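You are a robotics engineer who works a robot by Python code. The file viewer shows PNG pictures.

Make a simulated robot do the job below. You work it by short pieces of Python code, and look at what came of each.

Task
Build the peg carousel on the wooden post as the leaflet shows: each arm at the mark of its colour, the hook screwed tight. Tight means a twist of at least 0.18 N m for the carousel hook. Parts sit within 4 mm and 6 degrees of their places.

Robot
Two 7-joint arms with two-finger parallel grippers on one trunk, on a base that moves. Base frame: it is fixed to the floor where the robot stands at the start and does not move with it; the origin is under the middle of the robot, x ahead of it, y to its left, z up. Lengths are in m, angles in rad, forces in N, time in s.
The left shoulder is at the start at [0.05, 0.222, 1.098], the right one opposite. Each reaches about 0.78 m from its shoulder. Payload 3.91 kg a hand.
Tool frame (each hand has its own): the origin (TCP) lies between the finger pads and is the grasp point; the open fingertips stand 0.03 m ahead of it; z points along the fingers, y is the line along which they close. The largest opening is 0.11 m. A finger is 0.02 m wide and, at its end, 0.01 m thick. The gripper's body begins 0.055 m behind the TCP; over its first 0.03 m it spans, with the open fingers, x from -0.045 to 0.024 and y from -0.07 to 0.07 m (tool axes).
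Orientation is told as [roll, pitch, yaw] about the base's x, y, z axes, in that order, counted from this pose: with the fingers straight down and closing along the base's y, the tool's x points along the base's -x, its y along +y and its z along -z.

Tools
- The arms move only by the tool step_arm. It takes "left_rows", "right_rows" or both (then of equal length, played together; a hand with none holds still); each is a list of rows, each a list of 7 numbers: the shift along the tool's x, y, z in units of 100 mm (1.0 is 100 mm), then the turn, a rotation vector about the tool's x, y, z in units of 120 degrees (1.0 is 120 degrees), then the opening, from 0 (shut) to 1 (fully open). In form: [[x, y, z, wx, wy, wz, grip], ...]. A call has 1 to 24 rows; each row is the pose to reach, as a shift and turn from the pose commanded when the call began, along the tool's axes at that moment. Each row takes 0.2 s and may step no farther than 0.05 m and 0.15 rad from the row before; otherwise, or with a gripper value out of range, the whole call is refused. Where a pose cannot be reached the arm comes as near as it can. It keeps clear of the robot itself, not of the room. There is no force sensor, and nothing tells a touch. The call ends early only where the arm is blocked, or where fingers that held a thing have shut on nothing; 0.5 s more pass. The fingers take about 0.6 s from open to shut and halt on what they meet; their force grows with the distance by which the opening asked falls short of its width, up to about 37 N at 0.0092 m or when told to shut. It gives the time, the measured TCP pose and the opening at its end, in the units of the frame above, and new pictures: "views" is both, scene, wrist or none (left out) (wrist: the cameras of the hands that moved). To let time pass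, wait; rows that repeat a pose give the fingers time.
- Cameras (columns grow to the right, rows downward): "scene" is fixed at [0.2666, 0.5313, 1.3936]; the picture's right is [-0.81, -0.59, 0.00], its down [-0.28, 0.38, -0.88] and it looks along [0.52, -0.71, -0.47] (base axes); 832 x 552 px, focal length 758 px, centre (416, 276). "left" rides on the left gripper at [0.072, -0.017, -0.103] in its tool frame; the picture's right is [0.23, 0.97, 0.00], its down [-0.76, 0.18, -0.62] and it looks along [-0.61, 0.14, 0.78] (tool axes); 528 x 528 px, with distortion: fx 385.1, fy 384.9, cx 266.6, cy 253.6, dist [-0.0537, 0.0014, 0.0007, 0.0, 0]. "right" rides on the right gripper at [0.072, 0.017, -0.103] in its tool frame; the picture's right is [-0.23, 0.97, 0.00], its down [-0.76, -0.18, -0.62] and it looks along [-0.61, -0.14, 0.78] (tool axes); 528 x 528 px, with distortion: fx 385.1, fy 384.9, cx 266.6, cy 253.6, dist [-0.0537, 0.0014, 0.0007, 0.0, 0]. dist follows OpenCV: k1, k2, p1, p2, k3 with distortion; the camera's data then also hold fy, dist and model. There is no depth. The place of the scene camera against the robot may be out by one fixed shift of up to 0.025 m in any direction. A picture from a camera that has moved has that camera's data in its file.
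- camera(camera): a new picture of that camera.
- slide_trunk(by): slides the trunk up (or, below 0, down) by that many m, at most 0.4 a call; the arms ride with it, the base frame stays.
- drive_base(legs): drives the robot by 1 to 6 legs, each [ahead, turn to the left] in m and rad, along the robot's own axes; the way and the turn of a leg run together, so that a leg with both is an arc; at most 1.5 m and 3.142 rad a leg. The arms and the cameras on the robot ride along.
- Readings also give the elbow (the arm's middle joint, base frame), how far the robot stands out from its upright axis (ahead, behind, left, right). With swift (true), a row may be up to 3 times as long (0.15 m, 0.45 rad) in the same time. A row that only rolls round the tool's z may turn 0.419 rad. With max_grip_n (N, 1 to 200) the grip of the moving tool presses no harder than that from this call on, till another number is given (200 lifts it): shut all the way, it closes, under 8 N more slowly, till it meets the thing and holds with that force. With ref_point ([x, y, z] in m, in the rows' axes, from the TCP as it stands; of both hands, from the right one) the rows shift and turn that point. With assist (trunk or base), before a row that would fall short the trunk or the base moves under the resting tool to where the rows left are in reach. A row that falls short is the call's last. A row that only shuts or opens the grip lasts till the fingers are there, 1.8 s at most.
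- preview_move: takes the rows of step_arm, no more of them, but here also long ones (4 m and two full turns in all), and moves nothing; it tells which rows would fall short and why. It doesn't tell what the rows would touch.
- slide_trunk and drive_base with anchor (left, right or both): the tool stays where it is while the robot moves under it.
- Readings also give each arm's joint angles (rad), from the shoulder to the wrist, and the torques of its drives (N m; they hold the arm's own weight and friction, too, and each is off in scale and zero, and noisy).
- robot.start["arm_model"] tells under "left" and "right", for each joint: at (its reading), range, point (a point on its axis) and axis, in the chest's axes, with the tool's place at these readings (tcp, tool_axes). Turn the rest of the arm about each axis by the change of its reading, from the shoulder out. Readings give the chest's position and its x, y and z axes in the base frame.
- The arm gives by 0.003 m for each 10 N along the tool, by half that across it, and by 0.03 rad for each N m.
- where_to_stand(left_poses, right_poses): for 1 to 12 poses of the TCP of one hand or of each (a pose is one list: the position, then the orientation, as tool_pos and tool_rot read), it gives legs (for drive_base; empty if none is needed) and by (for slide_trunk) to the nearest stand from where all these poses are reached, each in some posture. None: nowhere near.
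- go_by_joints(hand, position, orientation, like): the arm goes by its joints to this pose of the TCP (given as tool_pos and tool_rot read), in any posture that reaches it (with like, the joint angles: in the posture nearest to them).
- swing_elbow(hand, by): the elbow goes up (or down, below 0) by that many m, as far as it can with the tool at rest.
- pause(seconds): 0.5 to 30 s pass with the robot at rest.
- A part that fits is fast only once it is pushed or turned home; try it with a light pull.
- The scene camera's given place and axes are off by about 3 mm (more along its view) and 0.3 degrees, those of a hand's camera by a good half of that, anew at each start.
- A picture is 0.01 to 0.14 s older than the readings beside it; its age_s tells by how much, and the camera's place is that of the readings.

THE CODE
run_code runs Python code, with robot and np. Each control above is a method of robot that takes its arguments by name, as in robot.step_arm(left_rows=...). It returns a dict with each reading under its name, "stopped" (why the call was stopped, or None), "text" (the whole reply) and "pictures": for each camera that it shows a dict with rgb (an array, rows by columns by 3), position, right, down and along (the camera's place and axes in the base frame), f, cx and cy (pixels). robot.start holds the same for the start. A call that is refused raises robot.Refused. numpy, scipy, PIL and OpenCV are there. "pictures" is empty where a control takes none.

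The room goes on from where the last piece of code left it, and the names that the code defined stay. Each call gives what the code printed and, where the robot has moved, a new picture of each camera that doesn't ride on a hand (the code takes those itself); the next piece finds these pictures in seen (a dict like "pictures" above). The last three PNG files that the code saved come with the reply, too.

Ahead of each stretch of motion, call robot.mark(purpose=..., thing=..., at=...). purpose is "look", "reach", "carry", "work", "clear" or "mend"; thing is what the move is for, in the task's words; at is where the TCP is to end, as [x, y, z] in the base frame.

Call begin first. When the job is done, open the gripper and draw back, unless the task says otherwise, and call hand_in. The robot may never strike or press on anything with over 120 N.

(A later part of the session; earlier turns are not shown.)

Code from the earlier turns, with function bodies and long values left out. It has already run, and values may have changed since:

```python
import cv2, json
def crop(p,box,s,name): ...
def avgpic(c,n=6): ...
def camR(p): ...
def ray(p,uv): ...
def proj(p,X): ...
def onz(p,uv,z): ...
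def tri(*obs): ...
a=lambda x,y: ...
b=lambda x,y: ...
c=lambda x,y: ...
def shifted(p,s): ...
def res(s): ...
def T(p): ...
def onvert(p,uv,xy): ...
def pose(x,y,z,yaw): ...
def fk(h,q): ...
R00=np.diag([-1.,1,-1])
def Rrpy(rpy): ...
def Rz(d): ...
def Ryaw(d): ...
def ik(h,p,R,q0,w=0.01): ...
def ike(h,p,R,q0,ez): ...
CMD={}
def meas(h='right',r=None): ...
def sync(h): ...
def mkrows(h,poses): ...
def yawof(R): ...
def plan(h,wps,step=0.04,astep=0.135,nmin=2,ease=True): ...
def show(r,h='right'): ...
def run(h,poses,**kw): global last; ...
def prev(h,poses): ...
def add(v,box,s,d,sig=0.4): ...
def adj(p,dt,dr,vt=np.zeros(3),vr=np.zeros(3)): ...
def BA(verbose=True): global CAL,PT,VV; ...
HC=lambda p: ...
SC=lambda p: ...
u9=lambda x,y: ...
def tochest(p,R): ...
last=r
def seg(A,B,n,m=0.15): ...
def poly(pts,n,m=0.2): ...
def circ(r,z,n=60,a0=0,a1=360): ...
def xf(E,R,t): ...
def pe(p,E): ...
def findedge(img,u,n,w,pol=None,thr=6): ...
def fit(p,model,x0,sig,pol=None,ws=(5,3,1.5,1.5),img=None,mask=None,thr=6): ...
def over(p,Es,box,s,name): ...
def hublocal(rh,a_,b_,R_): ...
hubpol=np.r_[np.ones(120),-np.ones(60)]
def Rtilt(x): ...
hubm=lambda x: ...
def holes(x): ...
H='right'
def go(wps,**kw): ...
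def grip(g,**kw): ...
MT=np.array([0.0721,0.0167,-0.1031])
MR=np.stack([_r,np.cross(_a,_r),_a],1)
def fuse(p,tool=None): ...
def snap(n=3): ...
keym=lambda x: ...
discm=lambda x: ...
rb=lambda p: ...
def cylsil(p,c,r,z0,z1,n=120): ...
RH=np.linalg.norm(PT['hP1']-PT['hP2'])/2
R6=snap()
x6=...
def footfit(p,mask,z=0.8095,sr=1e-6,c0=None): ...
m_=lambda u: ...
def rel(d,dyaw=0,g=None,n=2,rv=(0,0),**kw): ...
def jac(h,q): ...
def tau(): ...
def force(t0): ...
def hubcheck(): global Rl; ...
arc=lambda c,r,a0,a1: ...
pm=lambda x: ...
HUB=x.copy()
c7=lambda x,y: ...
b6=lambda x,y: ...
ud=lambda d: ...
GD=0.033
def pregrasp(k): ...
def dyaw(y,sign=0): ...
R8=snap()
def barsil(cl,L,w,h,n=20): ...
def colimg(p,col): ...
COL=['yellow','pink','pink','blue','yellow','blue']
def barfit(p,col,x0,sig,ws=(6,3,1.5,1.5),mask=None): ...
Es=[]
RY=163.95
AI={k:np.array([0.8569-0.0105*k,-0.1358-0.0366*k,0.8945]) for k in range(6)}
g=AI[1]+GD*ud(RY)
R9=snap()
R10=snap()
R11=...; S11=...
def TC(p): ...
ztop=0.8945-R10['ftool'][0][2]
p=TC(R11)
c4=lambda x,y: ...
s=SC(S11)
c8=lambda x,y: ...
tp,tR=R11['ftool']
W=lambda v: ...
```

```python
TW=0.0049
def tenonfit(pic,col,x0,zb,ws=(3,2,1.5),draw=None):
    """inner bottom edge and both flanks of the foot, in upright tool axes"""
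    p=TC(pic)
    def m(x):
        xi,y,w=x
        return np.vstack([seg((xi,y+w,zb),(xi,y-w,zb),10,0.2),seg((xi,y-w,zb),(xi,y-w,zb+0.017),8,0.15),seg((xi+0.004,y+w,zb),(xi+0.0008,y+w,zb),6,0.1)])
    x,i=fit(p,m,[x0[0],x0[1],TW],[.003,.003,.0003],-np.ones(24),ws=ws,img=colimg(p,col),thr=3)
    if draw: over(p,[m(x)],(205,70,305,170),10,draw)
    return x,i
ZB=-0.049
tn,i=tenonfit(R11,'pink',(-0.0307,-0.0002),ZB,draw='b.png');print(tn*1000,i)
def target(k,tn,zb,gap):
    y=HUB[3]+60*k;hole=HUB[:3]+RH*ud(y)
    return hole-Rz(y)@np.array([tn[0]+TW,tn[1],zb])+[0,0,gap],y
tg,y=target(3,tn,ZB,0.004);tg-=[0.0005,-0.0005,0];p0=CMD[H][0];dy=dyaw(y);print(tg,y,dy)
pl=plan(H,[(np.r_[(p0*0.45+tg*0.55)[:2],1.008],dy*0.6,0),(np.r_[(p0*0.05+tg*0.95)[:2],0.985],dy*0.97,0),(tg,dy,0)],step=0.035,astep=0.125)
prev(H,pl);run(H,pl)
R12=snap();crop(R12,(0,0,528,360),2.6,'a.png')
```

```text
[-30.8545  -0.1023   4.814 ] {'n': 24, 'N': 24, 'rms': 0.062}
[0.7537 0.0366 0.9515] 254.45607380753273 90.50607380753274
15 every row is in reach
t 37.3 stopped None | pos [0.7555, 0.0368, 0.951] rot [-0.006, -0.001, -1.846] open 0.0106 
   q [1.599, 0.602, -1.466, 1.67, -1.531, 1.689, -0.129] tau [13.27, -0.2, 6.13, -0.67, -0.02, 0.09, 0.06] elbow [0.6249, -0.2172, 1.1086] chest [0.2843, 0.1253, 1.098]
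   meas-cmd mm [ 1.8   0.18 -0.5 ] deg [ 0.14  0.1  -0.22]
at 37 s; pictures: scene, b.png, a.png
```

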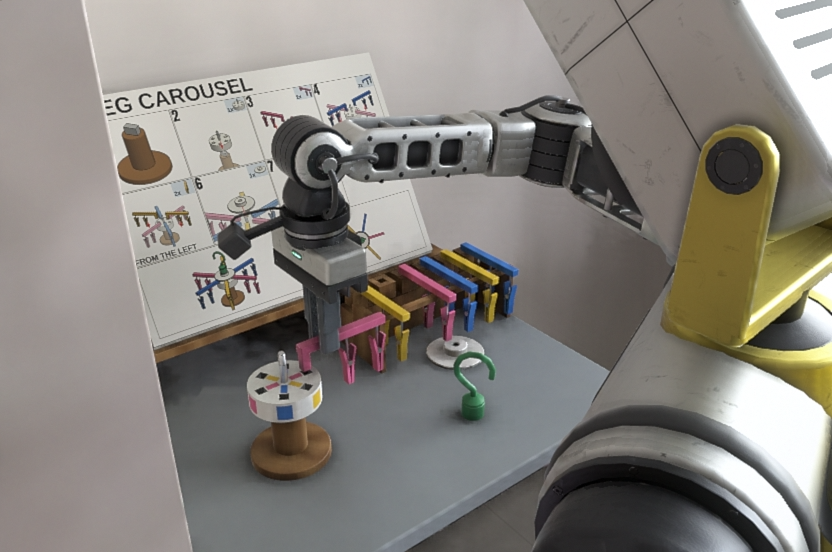

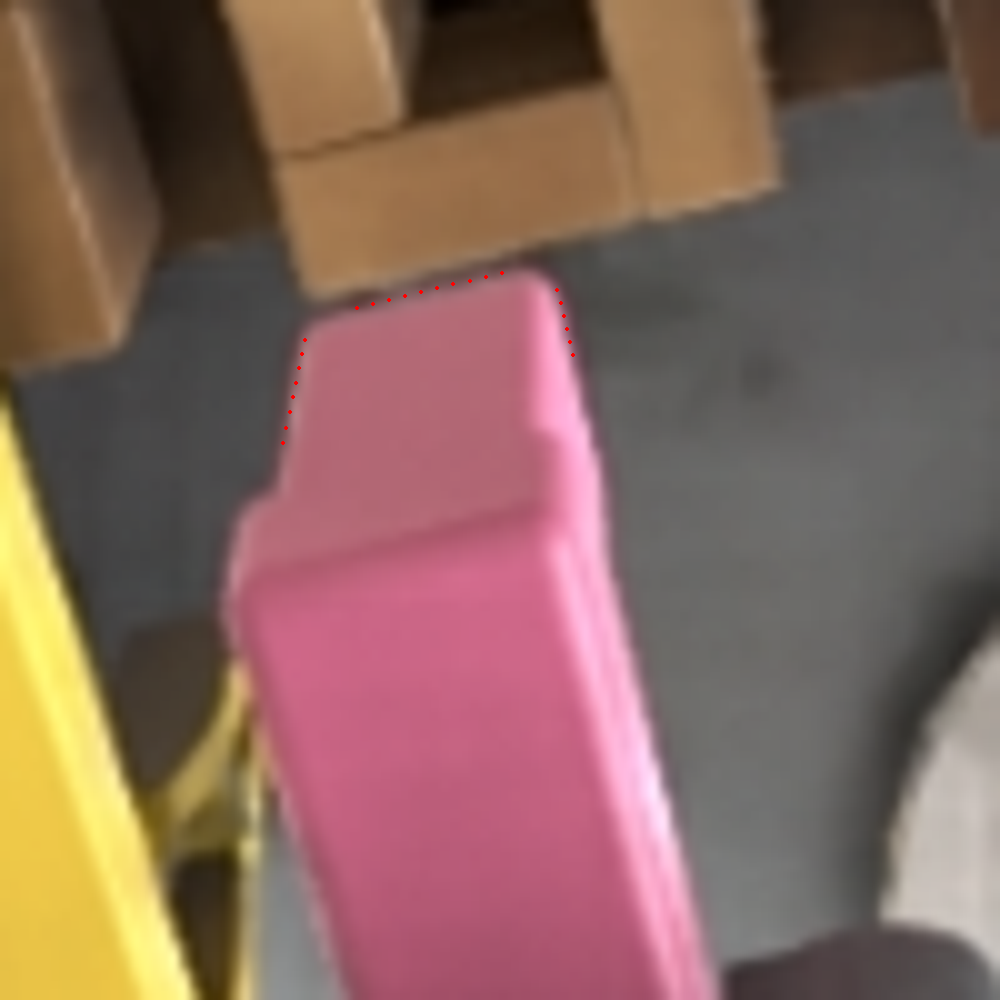

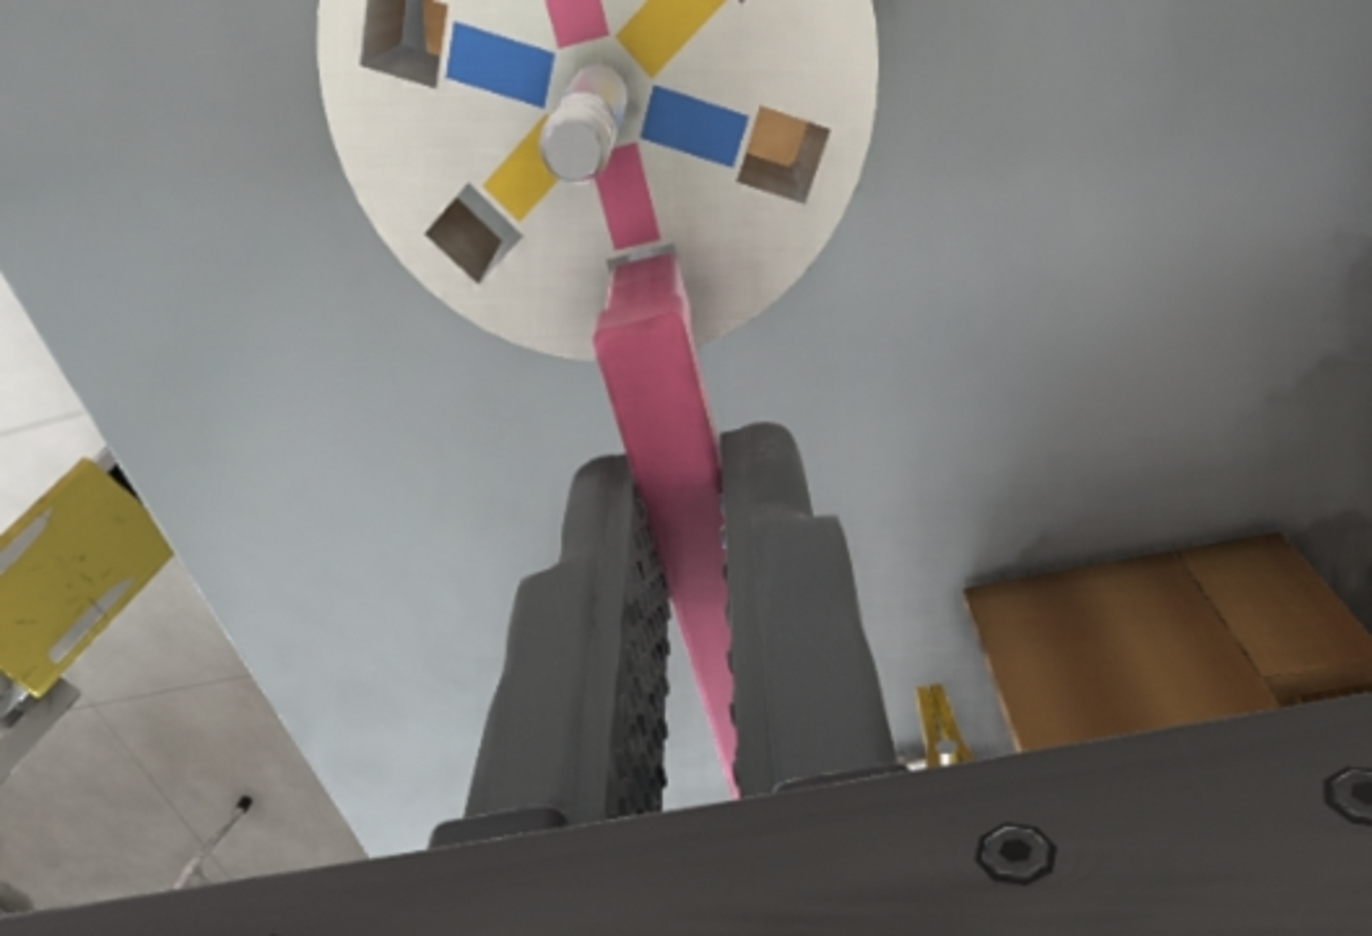

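```python
def marklocal(r0,r1,w,z=0.0):
    sq=poly([(r0,-w,z),(r1,-w,z),(r1,w,z),(r0,w,z)],5);return np.vstack([xf(sq,Rz(60*k),0) for k in range(6)])
mn=lambda p:p['rgb'].min(-1).astype(float)*0.5+p['rgb'].mean(-1)*0.5
MK,i=fit(HC(R6),lambda x:xf(marklocal(*x),Rtilt(x6[3:6]),x6[:3]),[0.0075,0.021,0.0035,0.0002],[.002,.002,.001,.001],np.ones(120),img=mn(R6),ws=(3,1.5,1.2));print(MK*1000,i)
HL=np.vstack([hublocal(RH,*x6[7:10]),marklocal(*MK)]);HP=np.r_[hubpol,np.ones(120)]
FILLED=set()
def inpoly(u,P_,m=0):
    h=cv2.convexHull(P_.astype(np.float32));return np.array([cv2.pointPolygonTest(h,(float(a_),float(b_)),True)>-m for a_,b_ in u])
def boxpts(x0,x1,w,z0,z1): return np.array([(x,y,z) for x in (x0,x1) for y in (-w,w) for z in (z0,z1)])
def hubfit(pic,tn=None,zb=ZB,sz=0.002,extra=[],ws=(5,3,1.5,1.2)):
    p=HC(pic);tp,tR=pic['ftool'];W=lambda v:tp+np.array(v)@(tR@R00).T
    occ=[proj(p,HUB[:3]+boxpts(-.004,.004,.004,0,.034))]+[proj(p,HUB[:3]+boxpts(.022,.07,.006,0,.0105)@Rz(HUB[3]+60*k).T) for k in FILLED]+list(extra)
    if tn is not None: occ+=[proj(p,W(boxpts(tn[0],tn[0]+.01,.005,zb,zb+.03))),proj(p,W(boxpts(tn[0],.03,.006,zb+.02,zb+.03)))]
    mask=lambda u:~np.any([inpoly(u,o,2) for o in occ],0)
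    m=lambda x:xf(HL,Rtilt(x[3:6]),x[:3])
    x,i=fit(p,m,np.r_[HUB[:4],0,0],[.005,.005,sz,3,.15,.15],HP,img=mn(p),mask=mask,ws=ws);return x,i,m(x)
def align(k,tn,zb=ZB,draw='a.png',pic=None):
    global Rl
    Rl=pic or snap();x,i,E=hubfit(Rl,tn,zb);tp,tR=Rl['ftool'];U=tR@R00
    hole=x[:3]+Rtilt(x[3:6])@(RH*ud(60*k));tc=tp+U@[tn[0]+TW,tn[1],zb]
    d=hole-tc;dyw=(x[3]+60*k-yawof(tR)+180)%360-180
    print('hub',x,i,'\n hole-foot base mm',(d*1000).round(2),'tool',(U.T@d*1000).round(2),'dyaw',round(dyw,2),'tool-cmd',((tp-CMD[H][0])*1000).round(2))
    if draw: over(HC(Rl),[E,xf(poly([(-TW,-TW,0),(TW,-TW,0),(TW,TW,0),(-TW,TW,0)],8,0),U,tc)],(150,0,350,150),6,draw)
    return d,dyw,x
d,dyw,x=align(3,tn,pic=R12)
print(tenonfit(R12,'pink',tn,ZB))
S12=avgpic('scene',3);crop(S12,(240,300,400,430),8,'b.png')
```

```text
[ 6.9665 21.0137  3.6571  0.0407] {'n': 108, 'N': 120, 'rms': 0.084}
hub [ 0.7691  0.0866  0.8984 74.3817 -0.1104  0.0674] {'n': 168, 'N': 300, 'rms': 0.078} 
 hole-foot base mm [-1.12 -0.37 -4.38] tool [ 0.66 -0.95 -4.38] dyaw 0.13 tool-cmd [ 2.47 -1.05  0.39]
(array([-0.0307, -0.0002,  0.0046]), {'n': 24, 'N': 24, 'rms': 0.107})
at 37 s; pictures: a.png, b.png
```

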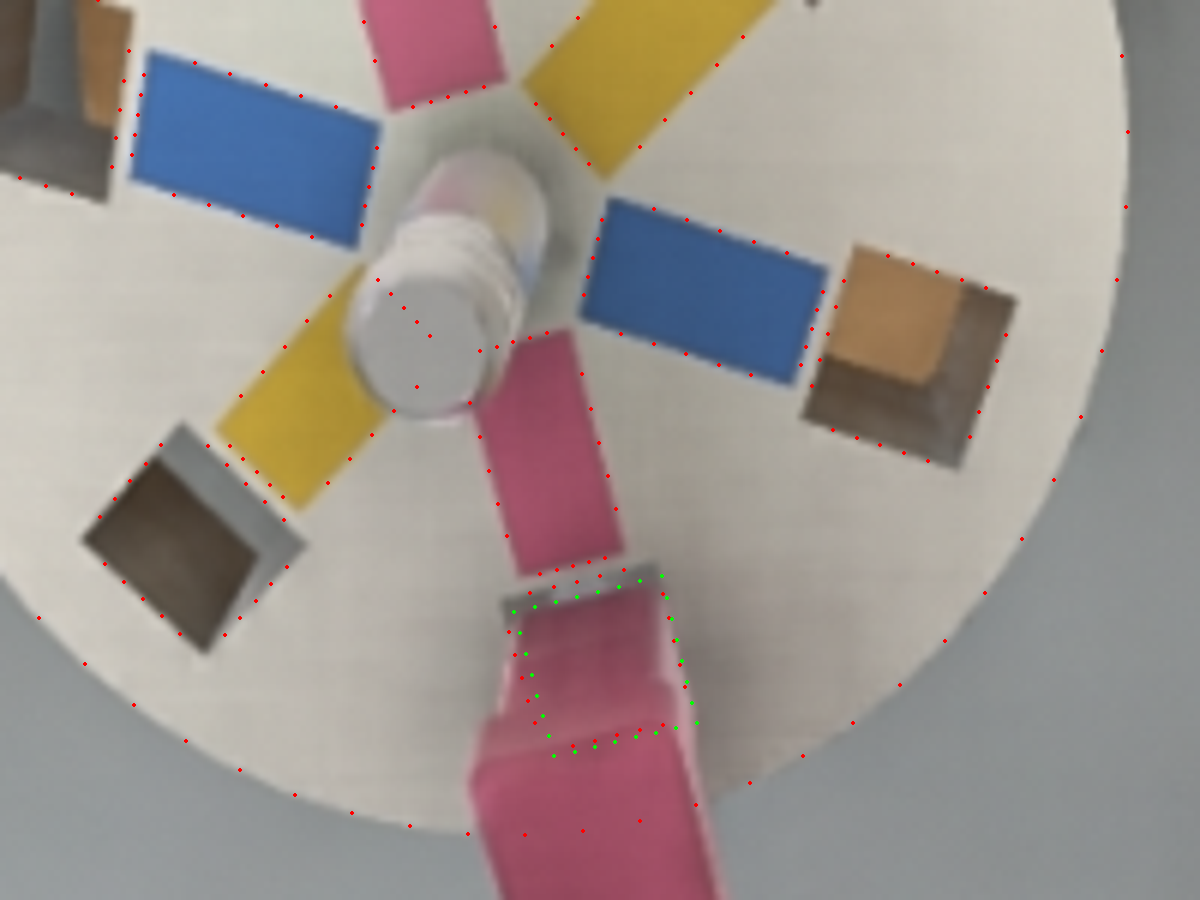

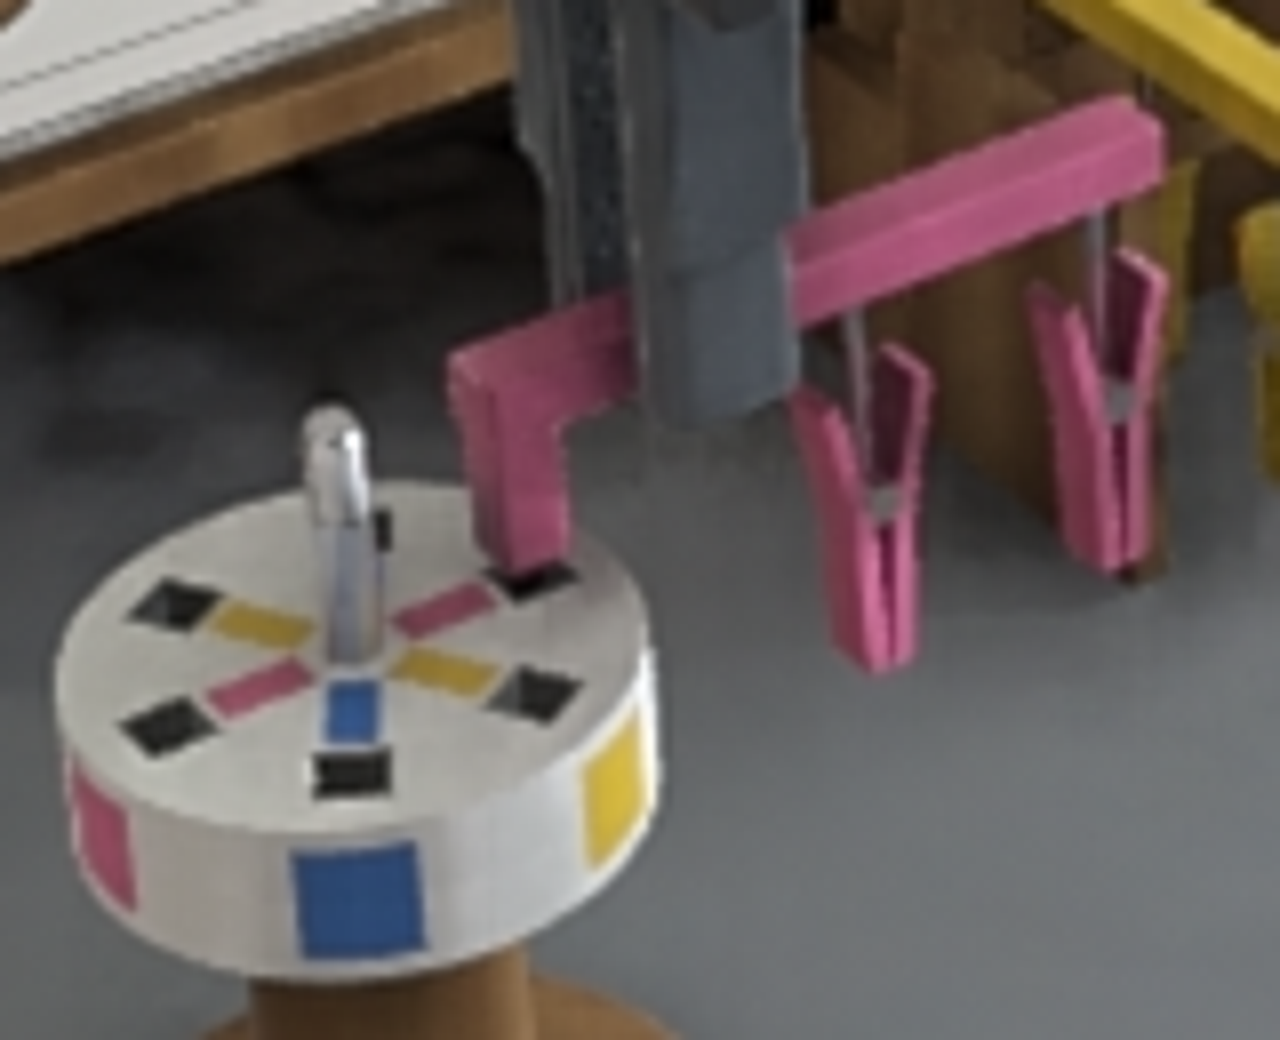

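```python
TW=0.00475;tn=np.array([-0.0308,-0.00015])
rel([d[0]*0.9,d[1]*0.9,-0.0032],0.1)
d,dyw,x=align(3,tn);t0=tau()
if np.abs(Rz(254.4).T@d)[:2].max()<0.0006:
    rel([d[0]*0.6,d[1]*0.6,d[2]-0.004]);print(force(t0));d,dyw,x=align(3,tn,draw='b.png')
```

```text
t 38.3 stopped None | pos [0.7537, 0.0365, 0.9483] rot [-0.006, -0.002, -1.839] open 0.0106 
   q [1.593, 0.607, -1.47, 1.679, -1.536, 1.684, -0.134] tau [13.21, 0.53, 6.5, -0.36, -0.03, 0.05, -0.02] elbow [0.6242, -0.2169, 1.107] chest [0.2843, 0.1253, 1.0979]
   meas-cmd mm [1.   0.21 0.  ] deg [0.08 0.11 0.08]
hub [ 0.7681  0.0877  0.8984 74.3938 -0.0448  0.0851] {'n': 163, 'N': 300, 'rms': 0.072} 
 hole-foot base mm [ 0.51  0.28 -1.15] tool [-0.4   0.43 -1.15] dyaw -0.23 tool-cmd [ 1.04 -0.39  0.36]
t 38.9 stopped None | pos [0.7538, 0.0365, 0.9429] rot [-0.005, -0.002, -1.839] open 0.0106 
   q [1.585, 0.609, -1.473, 1.681, -1.545, 1.676, -0.134] tau [12.7, 0.51, 6.07, -0.24, -0.03, -0.02, 0.03] elbow [0.6257, -0.218, 1.1033] chest [0.2843, 0.1253, 1.0979]
   meas-cmd mm [ 0.79  0.05 -0.25] deg [0.07 0.06 0.08]
[-0.42  0.17 -1.5   0.03 -0.1  -0.05]
hub [ 0.7683  0.088   0.8984 73.7055 -0.0119  0.0575] {'n': 159, 'N': 300, 'rms': 0.079} 
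 hole-foot base mm [ 0.11 -0.01  3.95] tool [-0.01  0.09  3.95] dyaw -1.0 tool-cmd [0.96 0.08 0.37]
at 39 s; pictures: scene, a.png, b.png
```

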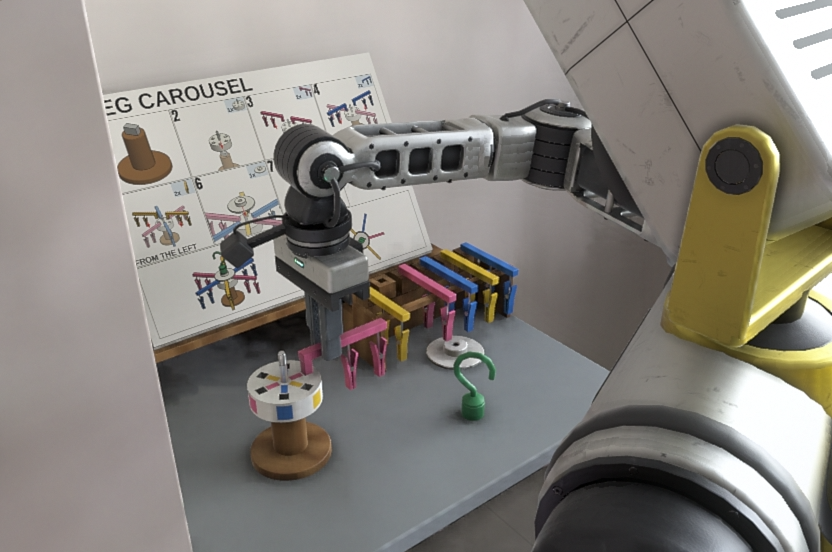

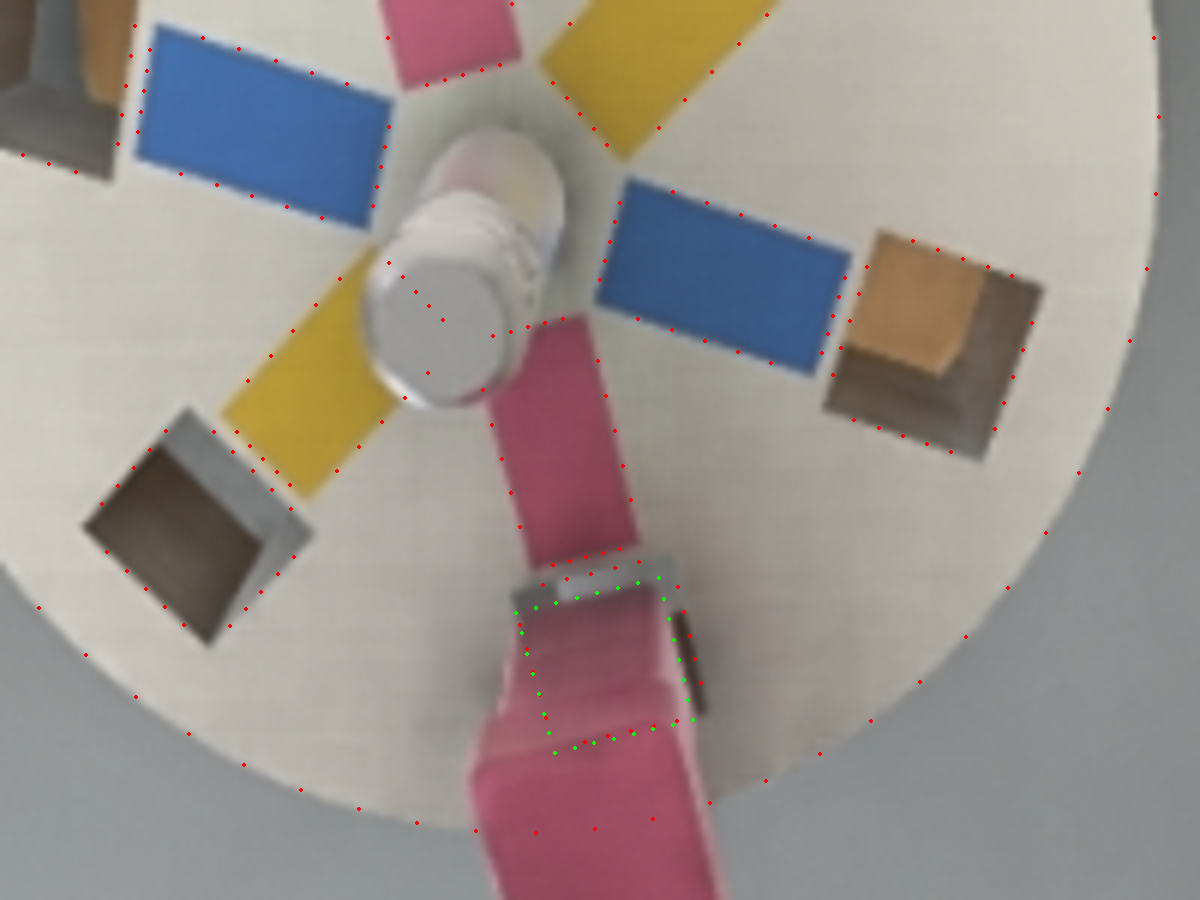

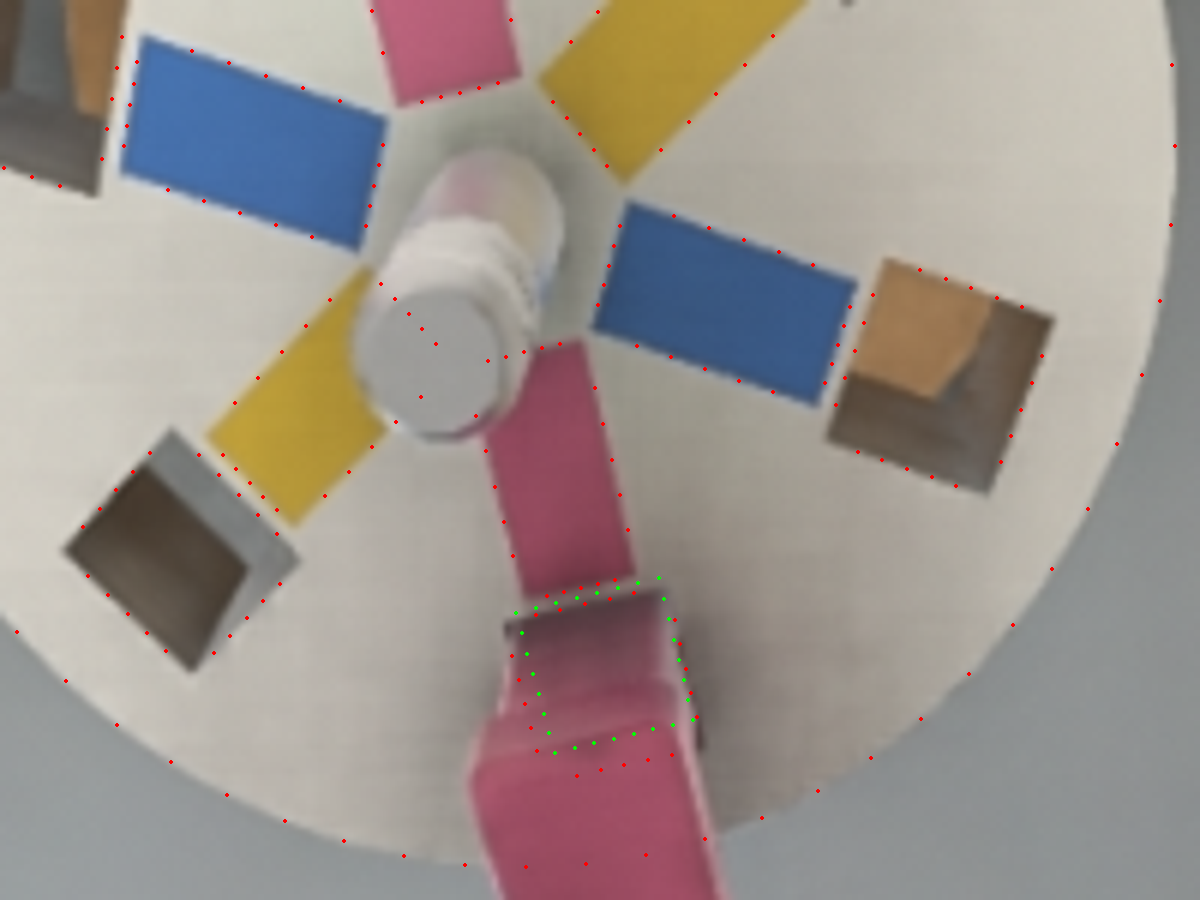

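```python
robot.mark(purpose='work',thing='first pink arm, pressed home in the hub',at=list(map(float,CMD[H][0]-[0,0,0.016])))
rel([0.0002,0,-0.0155],n=3);print(force(t0));d,dyw,x=align(3,tn)
def scn(name='b.png',box=(200,290,420,470),s=6):
    global Sl
    Sl=avgpic('scene',3);crop(Sl,box,s,name)
scn()
```

```text
t 40.0 stopped None | pos [0.7535, 0.0376, 0.9276] rot [-0.002, -0.002, -1.839] open 0.0106 
   q [1.555, 0.611, -1.489, 1.689, -1.573, 1.648, -0.127] tau [13.14, -0.48, 6.09, 0.06, 0.3, 0.04, -0.02] elbow [0.6219, -0.2211, 1.0958] chest [0.2844, 0.1252, 1.0979]
   meas-cmd mm [ 0.29  1.15 -0.05] deg [ 0.02 -0.11  0.08]
[-1.    1.85 -0.55 -0.23  0.09  0.  ]
hub [ 0.7687  0.0873  0.8986 71.8792  0.0356  0.0721] {'n': 158, 'N': 300, 'rms': 0.077} 
 hole-foot base mm [ 0.02 -0.26 20.38] tool [ 0.29  0.06 20.38] dyaw -2.71 tool-cmd [ 0.31  0.02 -0.4 ]
at 40 s; pictures: scene, a.png, b.png
```

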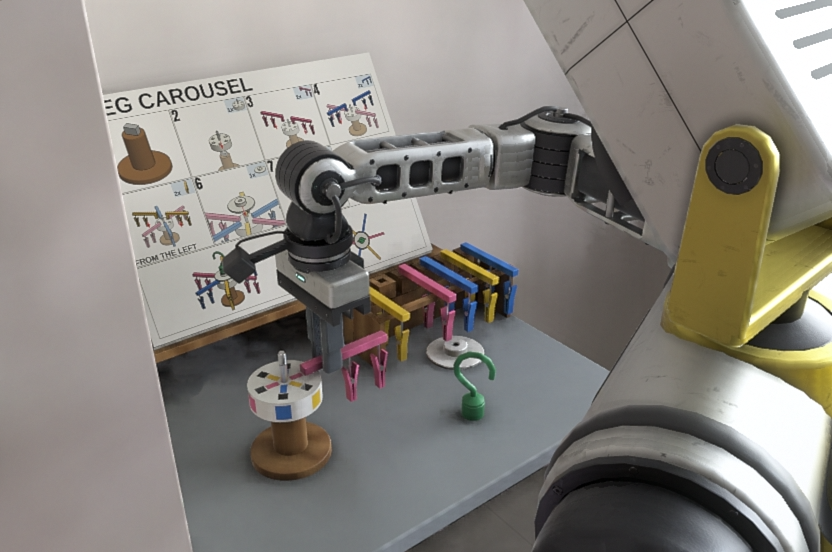

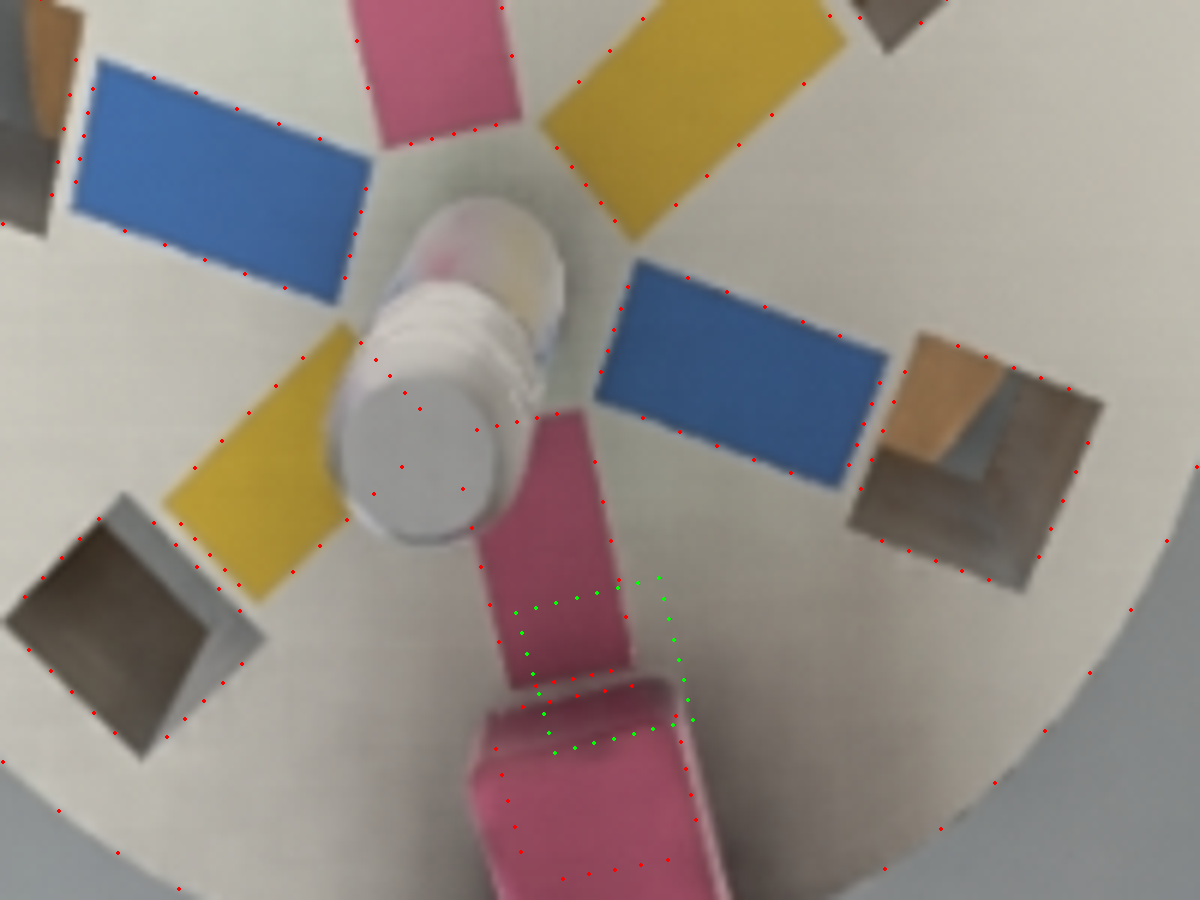

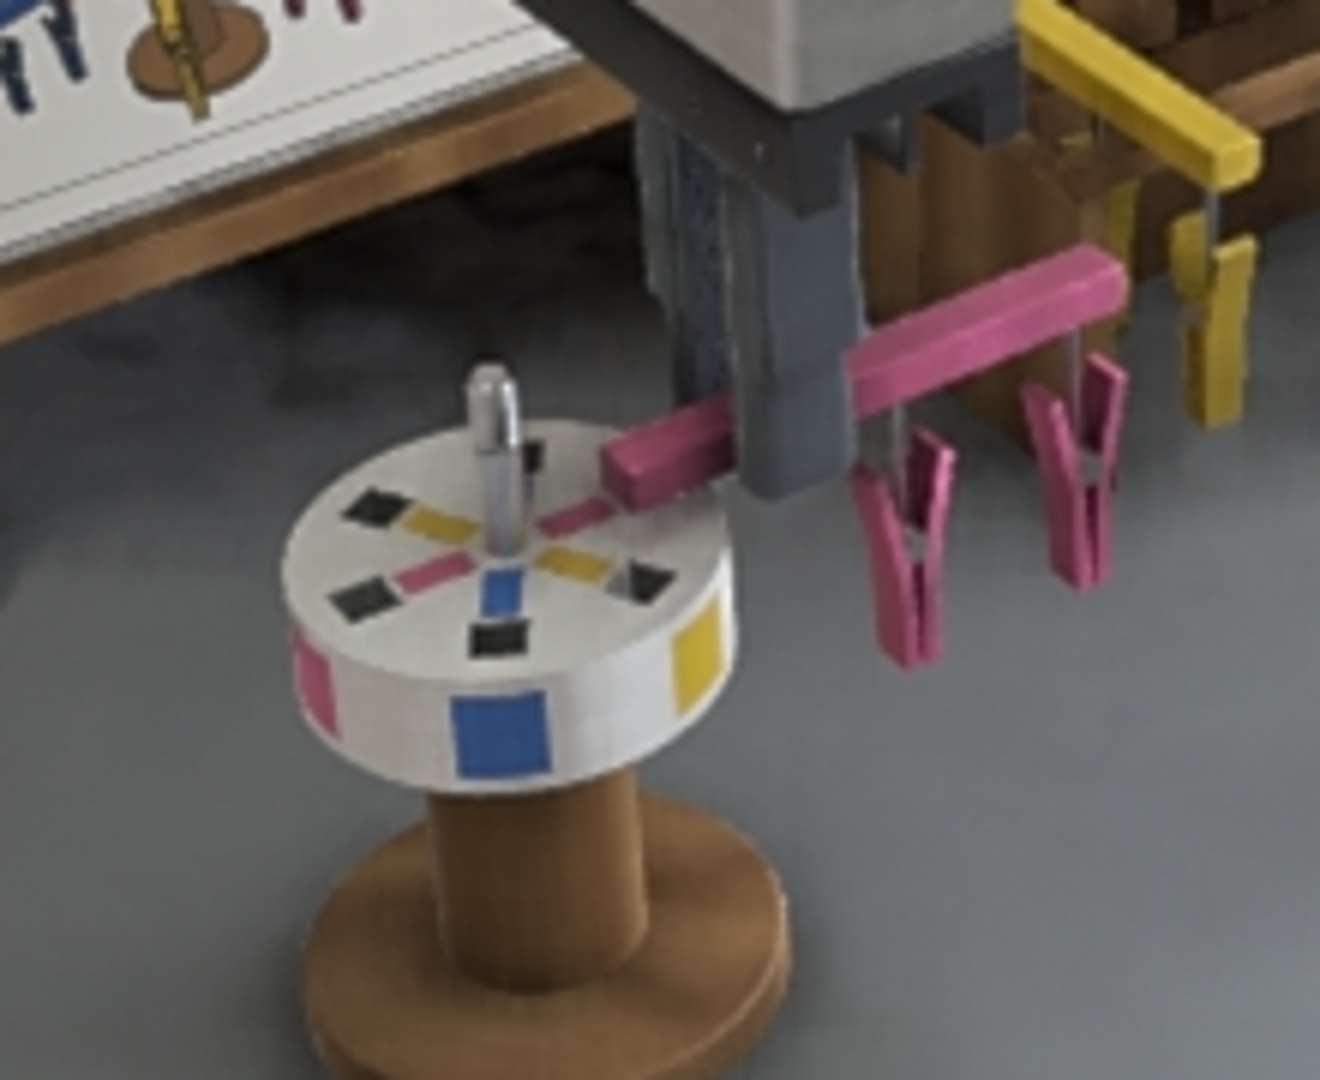

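```python
rel([0.0010,-0.0003,-0.0045],n=2);print(force(t0));d,dyw,x=align(3,tn);scn('c.png')
rel([0,0,0.0065],n=2);print(force(t0));d,dyw,x=align(3,tn);scn()
```

```text
t 40.6 stopped None | pos [0.7538, 0.0371, 0.9271] rot [-0.005, 0.008, -1.836] open 0.0106 
   q [1.552, 0.616, -1.487, 1.689, -1.573, 1.639, -0.138] tau [9.39, 0.44, 4.19, -0.42, -0.4, -0.27, 0.02] elbow [0.6217, -0.2225, 1.0941] chest [0.2834, 0.1254, 1.0978]
   meas-cmd mm [-0.41  0.95  3.95] deg [ 0.62 -0.09  0.25]
[ 0.83  0.82 -9.28  0.04 -0.27 -0.04]
hub [ 0.7686  0.0873  0.8994 72.0647  0.8235  0.1303] {'n': 158, 'N': 300, 'rms': 0.071} 
 hole-foot base mm [ 0.   -0.45 20.46] tool [ 0.32  0.05 20.46] dyaw -2.75 tool-cmd [-0.6   0.08  4.32]
t 41.5 stopped None | pos [0.7551, 0.0351, 0.929] rot [-0.004, -0.002, -1.839] open 0.0106 
   q [1.559, 0.613, -1.485, 1.686, -1.567, 1.653, -0.136] tau [13.46, 0.56, 6.43, -0.34, 0.05, 0.1, 0.03] elbow [0.6214, -0.2204, 1.0951] chest [0.2837, 0.1263, 1.0977]
   meas-cmd mm [ 0.89 -1.05 -0.65] deg [0.05 0.   0.08]
[-0.36 -0.07  0.29 -0.02  0.02 -0.05]
hub [ 0.7695  0.0863  0.8983 73.5155 -0.0452  0.0281] {'n': 154, 'N': 300, 'rms': 0.08} 
 hole-foot base mm [ 0.15 -0.08 18.24] tool [ 0.07  0.08 18.24] dyaw -1.13 tool-cmd [ 0.92 -1.17 -0.55]
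at 41 s; pictures: scene, c.png, a.png, b.png
```

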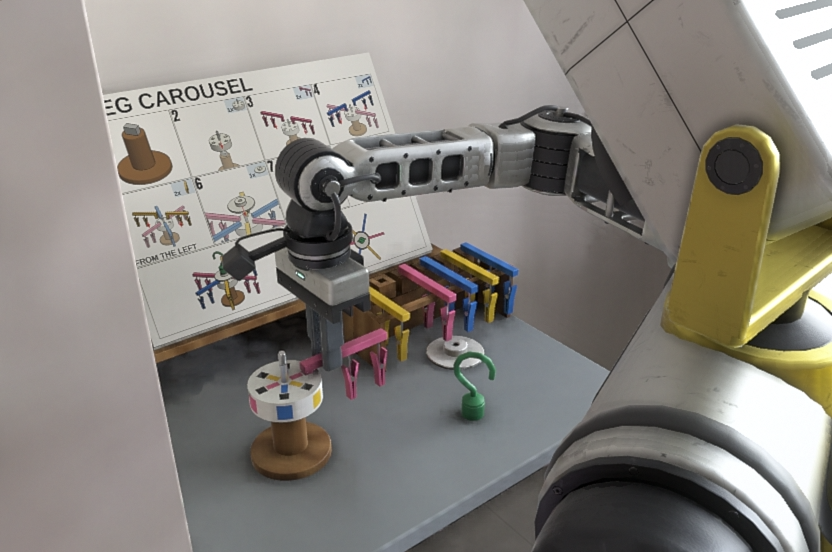

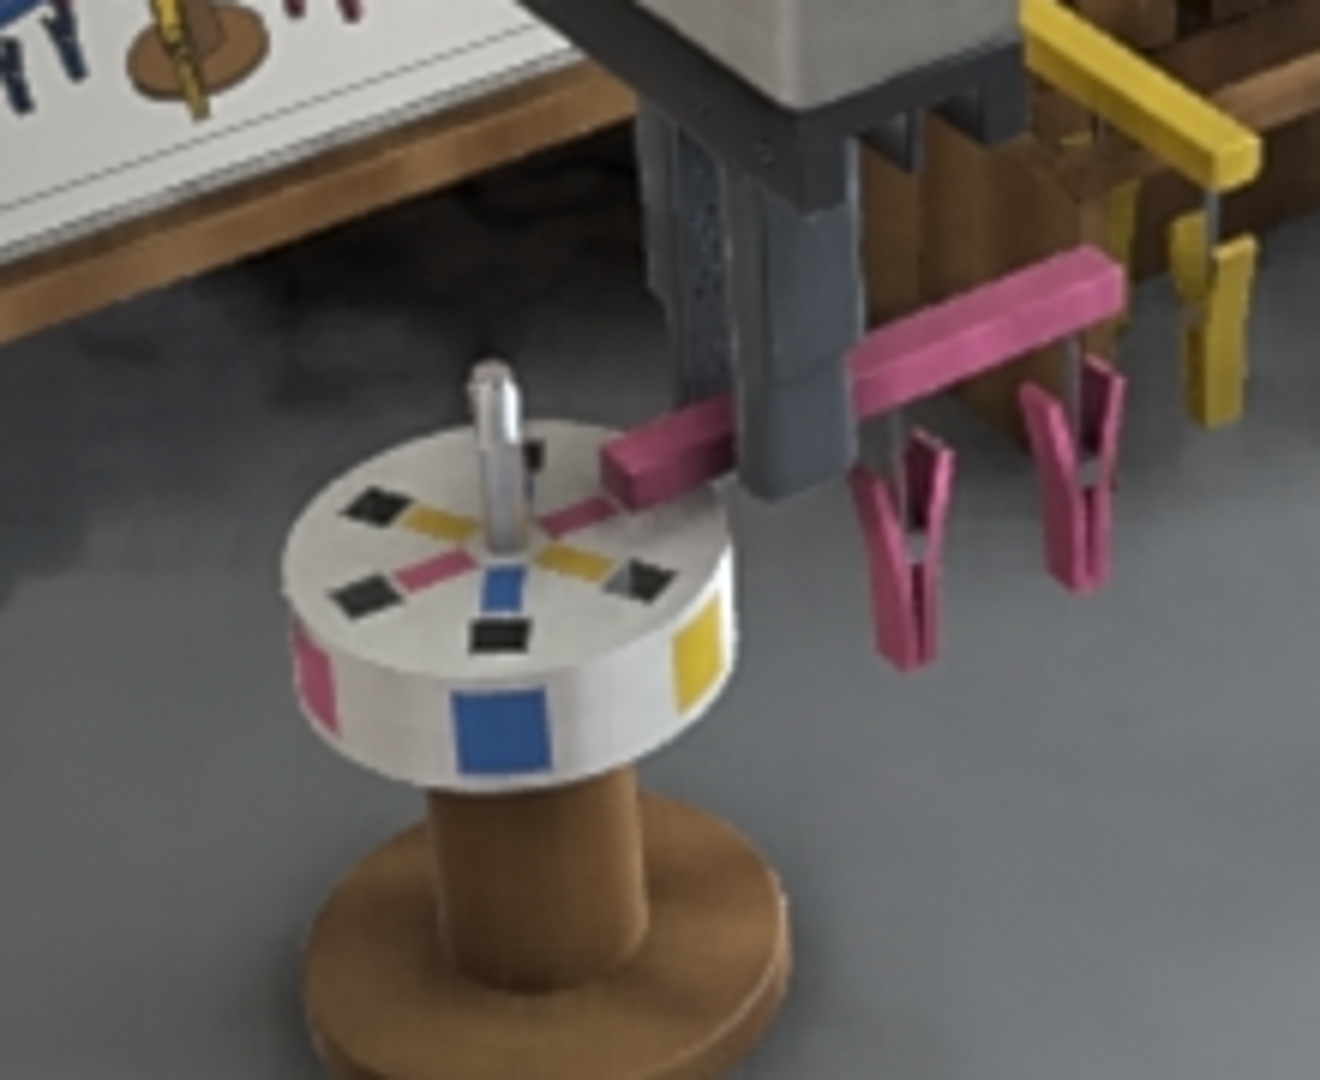

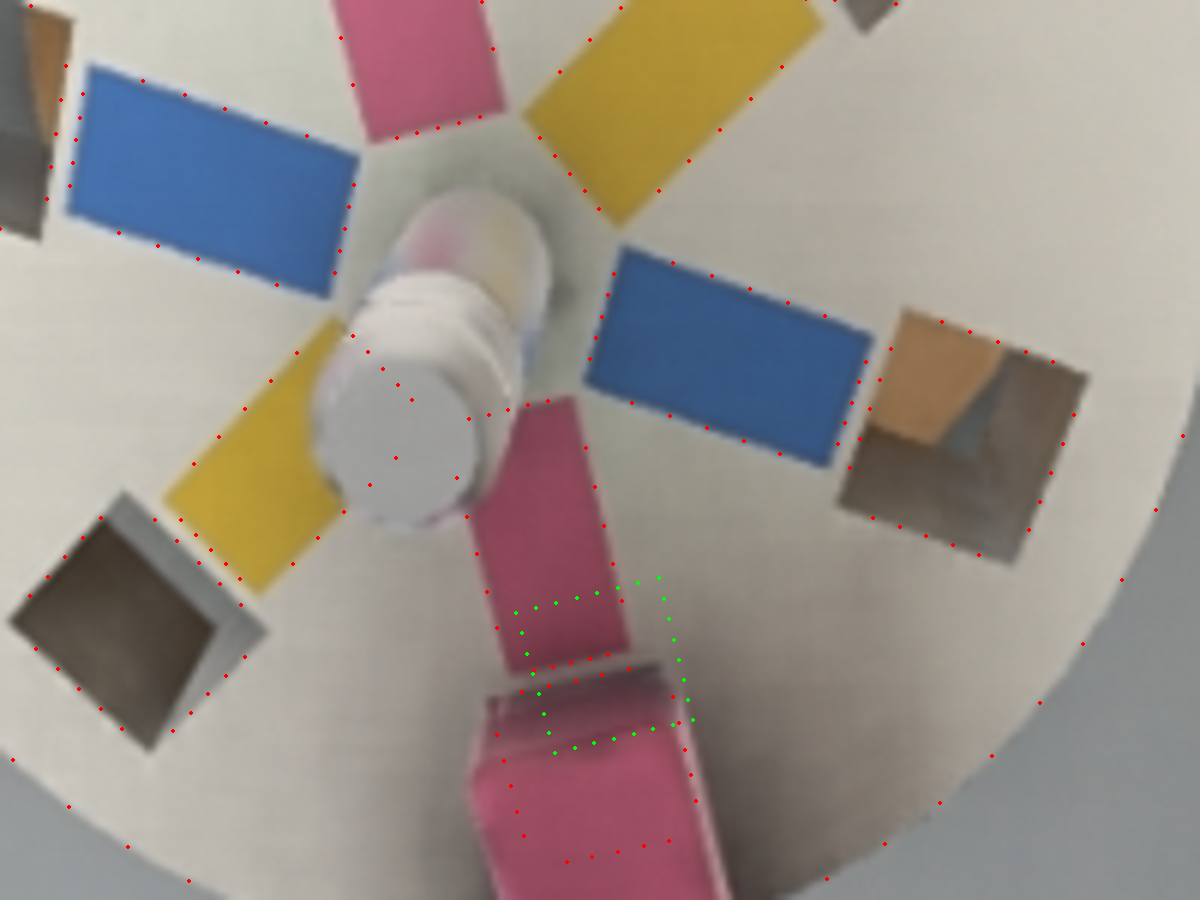

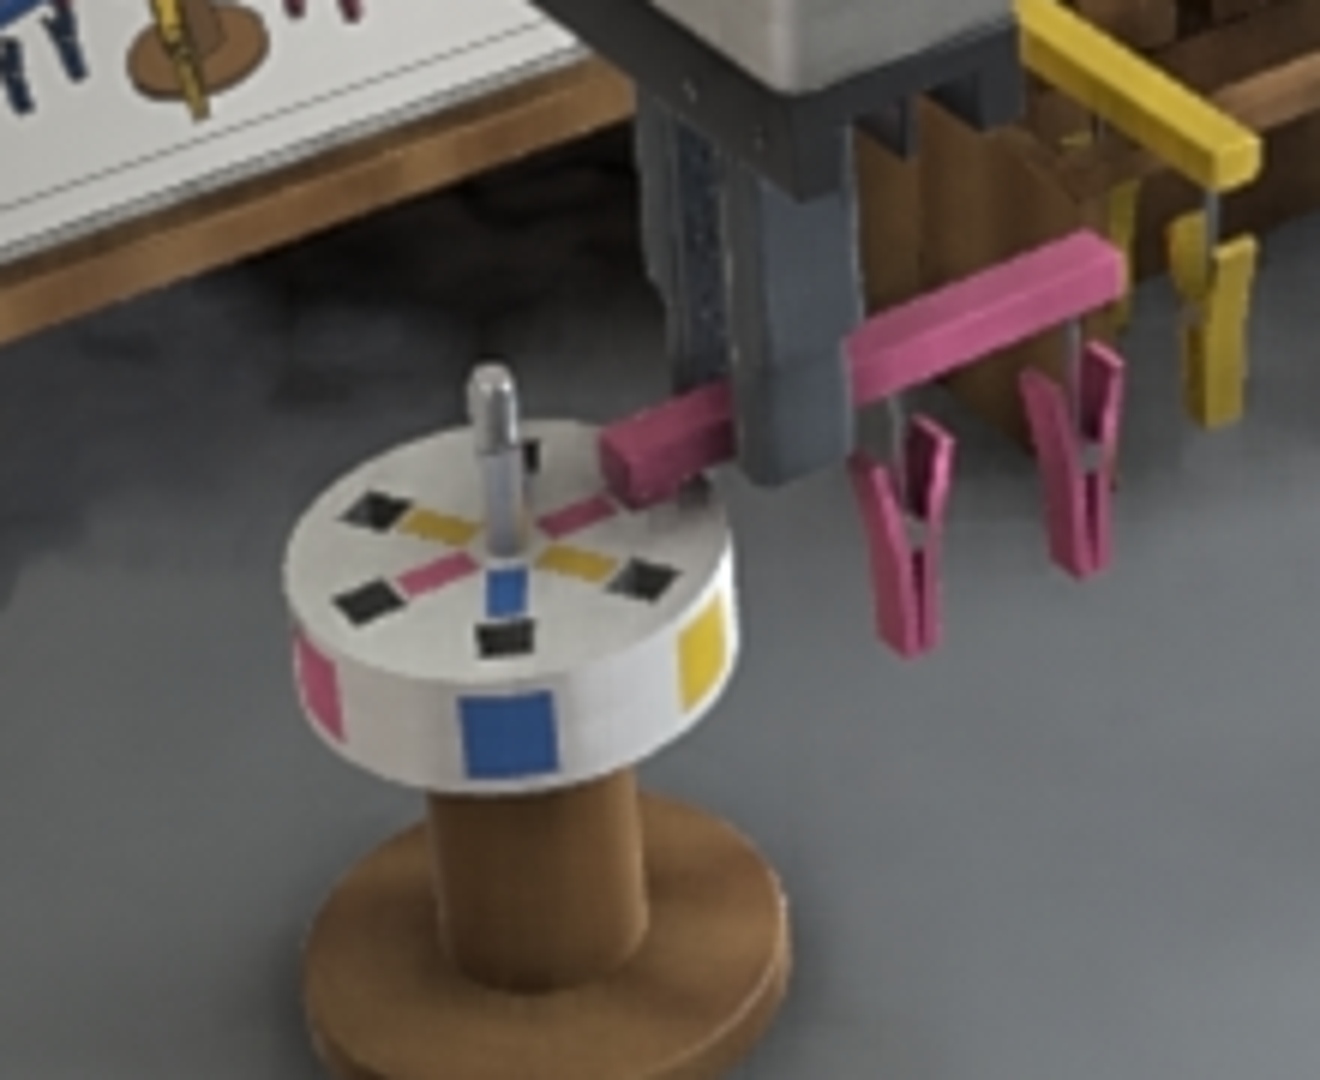

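```python
def bar_in_tool(pic,col,x0=(-0.032,0),ztop_=None,draw=None):
    p=TC(pic);zt_=ztop_ if ztop_ is not None else 0.8945-pic['ftool'][0][2]
    def m(x):
        w=x[3];E=np.vstack([seg((0.002,-w,0),(0.02,-w,0),12,0),seg((0.018,w,-0.0095),(0.002,w,-0.0095),12,0),seg((0,w,-0.0095),(0,-w,-0.0095),8,0.25)])
        return xf(E,Rz(x[2]),np.array([x[0],x[1],zt_]))
    I=p['rgb'].astype(float);im=colimg(p,col)/(I.mean(-1)+20)*120
    x,i=fit(p,m,[x0[0],x0[1],0,0.0057],[.004,.004,1,.0002],-np.ones(32),img=im,ws=(7,3,1.5),thr=3)
    if draw: over(p,[m(x)],(190,70,330,210),7,draw)
    return x,i
for pp in (R9,R10): print(bar_in_tool(pp,'pink',draw='c.png'))
rel([0.0002,0,-0.0026],n=1)
robot.mark(purpose='clear',thing='first pink arm',at=list(map(float,CMD[H][0]+[0,0,0.03])))
grip(0.25);R13=snap();x,i,E=hubfit(R13,tn);print(x,i)
def gpos(k): 
    g=AI[k]+GD*ud(RY);g[2]=0.9125;return g
g=gpos(2)+[-0.0003,0.0003,0];p0=CMD[H][0];dy=dyaw(RY)
robot.mark(purpose='reach',thing='second pink arm',at=list(map(float,g)))
pl=plan(H,[(np.r_[p0[:2],0.95],0,0.25),(np.r_[(p0*0.6+g*0.4)[:2],0.968],dy*0.4,0.26),(np.r_[g[:2],0.938],dy,0.26),(g,dy,0.26)],step=0.025)
prev(H,pl);print(np.array([np.r_[p[0],yawof(p[1])] for p in pl]));run(H,pl)
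R14=snap();print(bar_in_tool(R14,'pink',draw='a.png'));scn()
```

```text
(array([-0.0317, -0.0016,  0.6423,  0.0063]), {'n': 32, 'N': 32, 'rms': 0.155})
(array([-0.0318,  0.0001,  1.0747,  0.006 ]), {'n': 31, 'N': 32, 'rms': 0.163})
t 42.0 stopped None | pos [0.7535, 0.0361, 0.9279] rot [-0.002, -0.002, -1.839] open 0.0106 
   q [1.555, 0.613, -1.487, 1.686, -1.571, 1.649, -0.134] tau [12.64, 0.24, 6.15, -0.43, -0.11, -0.06, -0.01] elbow [0.6251, -0.2223, 1.0968] chest [0.2837, 0.1263, 1.0977]
   meas-cmd mm [-0.91 -0.05  0.85] deg [ 0.02 -0.11  0.08]
t 42.5 stopped None | pos [0.7535, 0.0361, 0.9279] rot [-0.002, -0.002, -1.839] open 0.0279 
   q [1.555, 0.613, -1.487, 1.686, -1.571, 1.649, -0.134] tau [13.17, 0.11, 6.13, -0.44, -0.02, 0.01, 0.02] elbow [0.6251, -0.2223, 1.0968] chest [0.2837, 0.1263, 1.0977]
   meas-cmd mm [-0.91 -0.05  0.85] deg [ 0.02 -0.11  0.08]
[ 0.7681  0.0852  0.9001 73.8762  4.1434 -1.0633] {'n': 155, 'N': 300, 'rms': 0.078}
15 every row is in reach
[[   0.7544    0.0362    0.9407 -105.4439]
 [   0.7567    0.0253    0.9583 -109.6193]
 [   0.7609    0.0053    0.9629 -117.2844]
 [   0.7651   -0.0146    0.9656 -124.9494]
 [   0.7692   -0.0345    0.9672 -132.6144]
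 [   0.7734   -0.0545    0.968  -140.2794]
 [   0.7776   -0.0744    0.9677 -147.9441]
 [   0.7818   -0.0944    0.9666 -155.6091]
 [   0.786    -0.1143    0.965  -163.2741]
 [   0.7902   -0.1342    0.9626 -170.9391]
 [   0.7944   -0.1542    0.9594 -178.6041]
 [   0.7985   -0.1741    0.9548  173.731 ]
 [   0.8027   -0.1941    0.9463  166.0661]
 [   0.8039   -0.1996    0.9236  163.95  ]
 [   0.8039   -0.1996    0.9125  163.95  ]]
t 45.9 stopped None | pos [0.8039, -0.1993, 0.9116] rot [-0.009, -0.004, 2.867] open 0.0279 
   q [1.522, 1.052, -1.485, 1.464, -1.592, 1.609, 0.782] tau [11.53, 1.12, 6.19, -0.03, -0.11, -0.03, 0.03] elbow [0.5432, -0.3216, 1.091] chest [0.2837, 0.1263, 1.0981]
   meas-cmd mm [ 0.01  0.28 -0.9 ] deg [ 0.31 -0.02  0.32]
(array([-0.033 , -0.0001,  0.8672,  0.0062]), {'n': 32, 'N': 32, 'rms': 0.236})
at 46 s; pictures: scene, c.png, a.png, b.png
```

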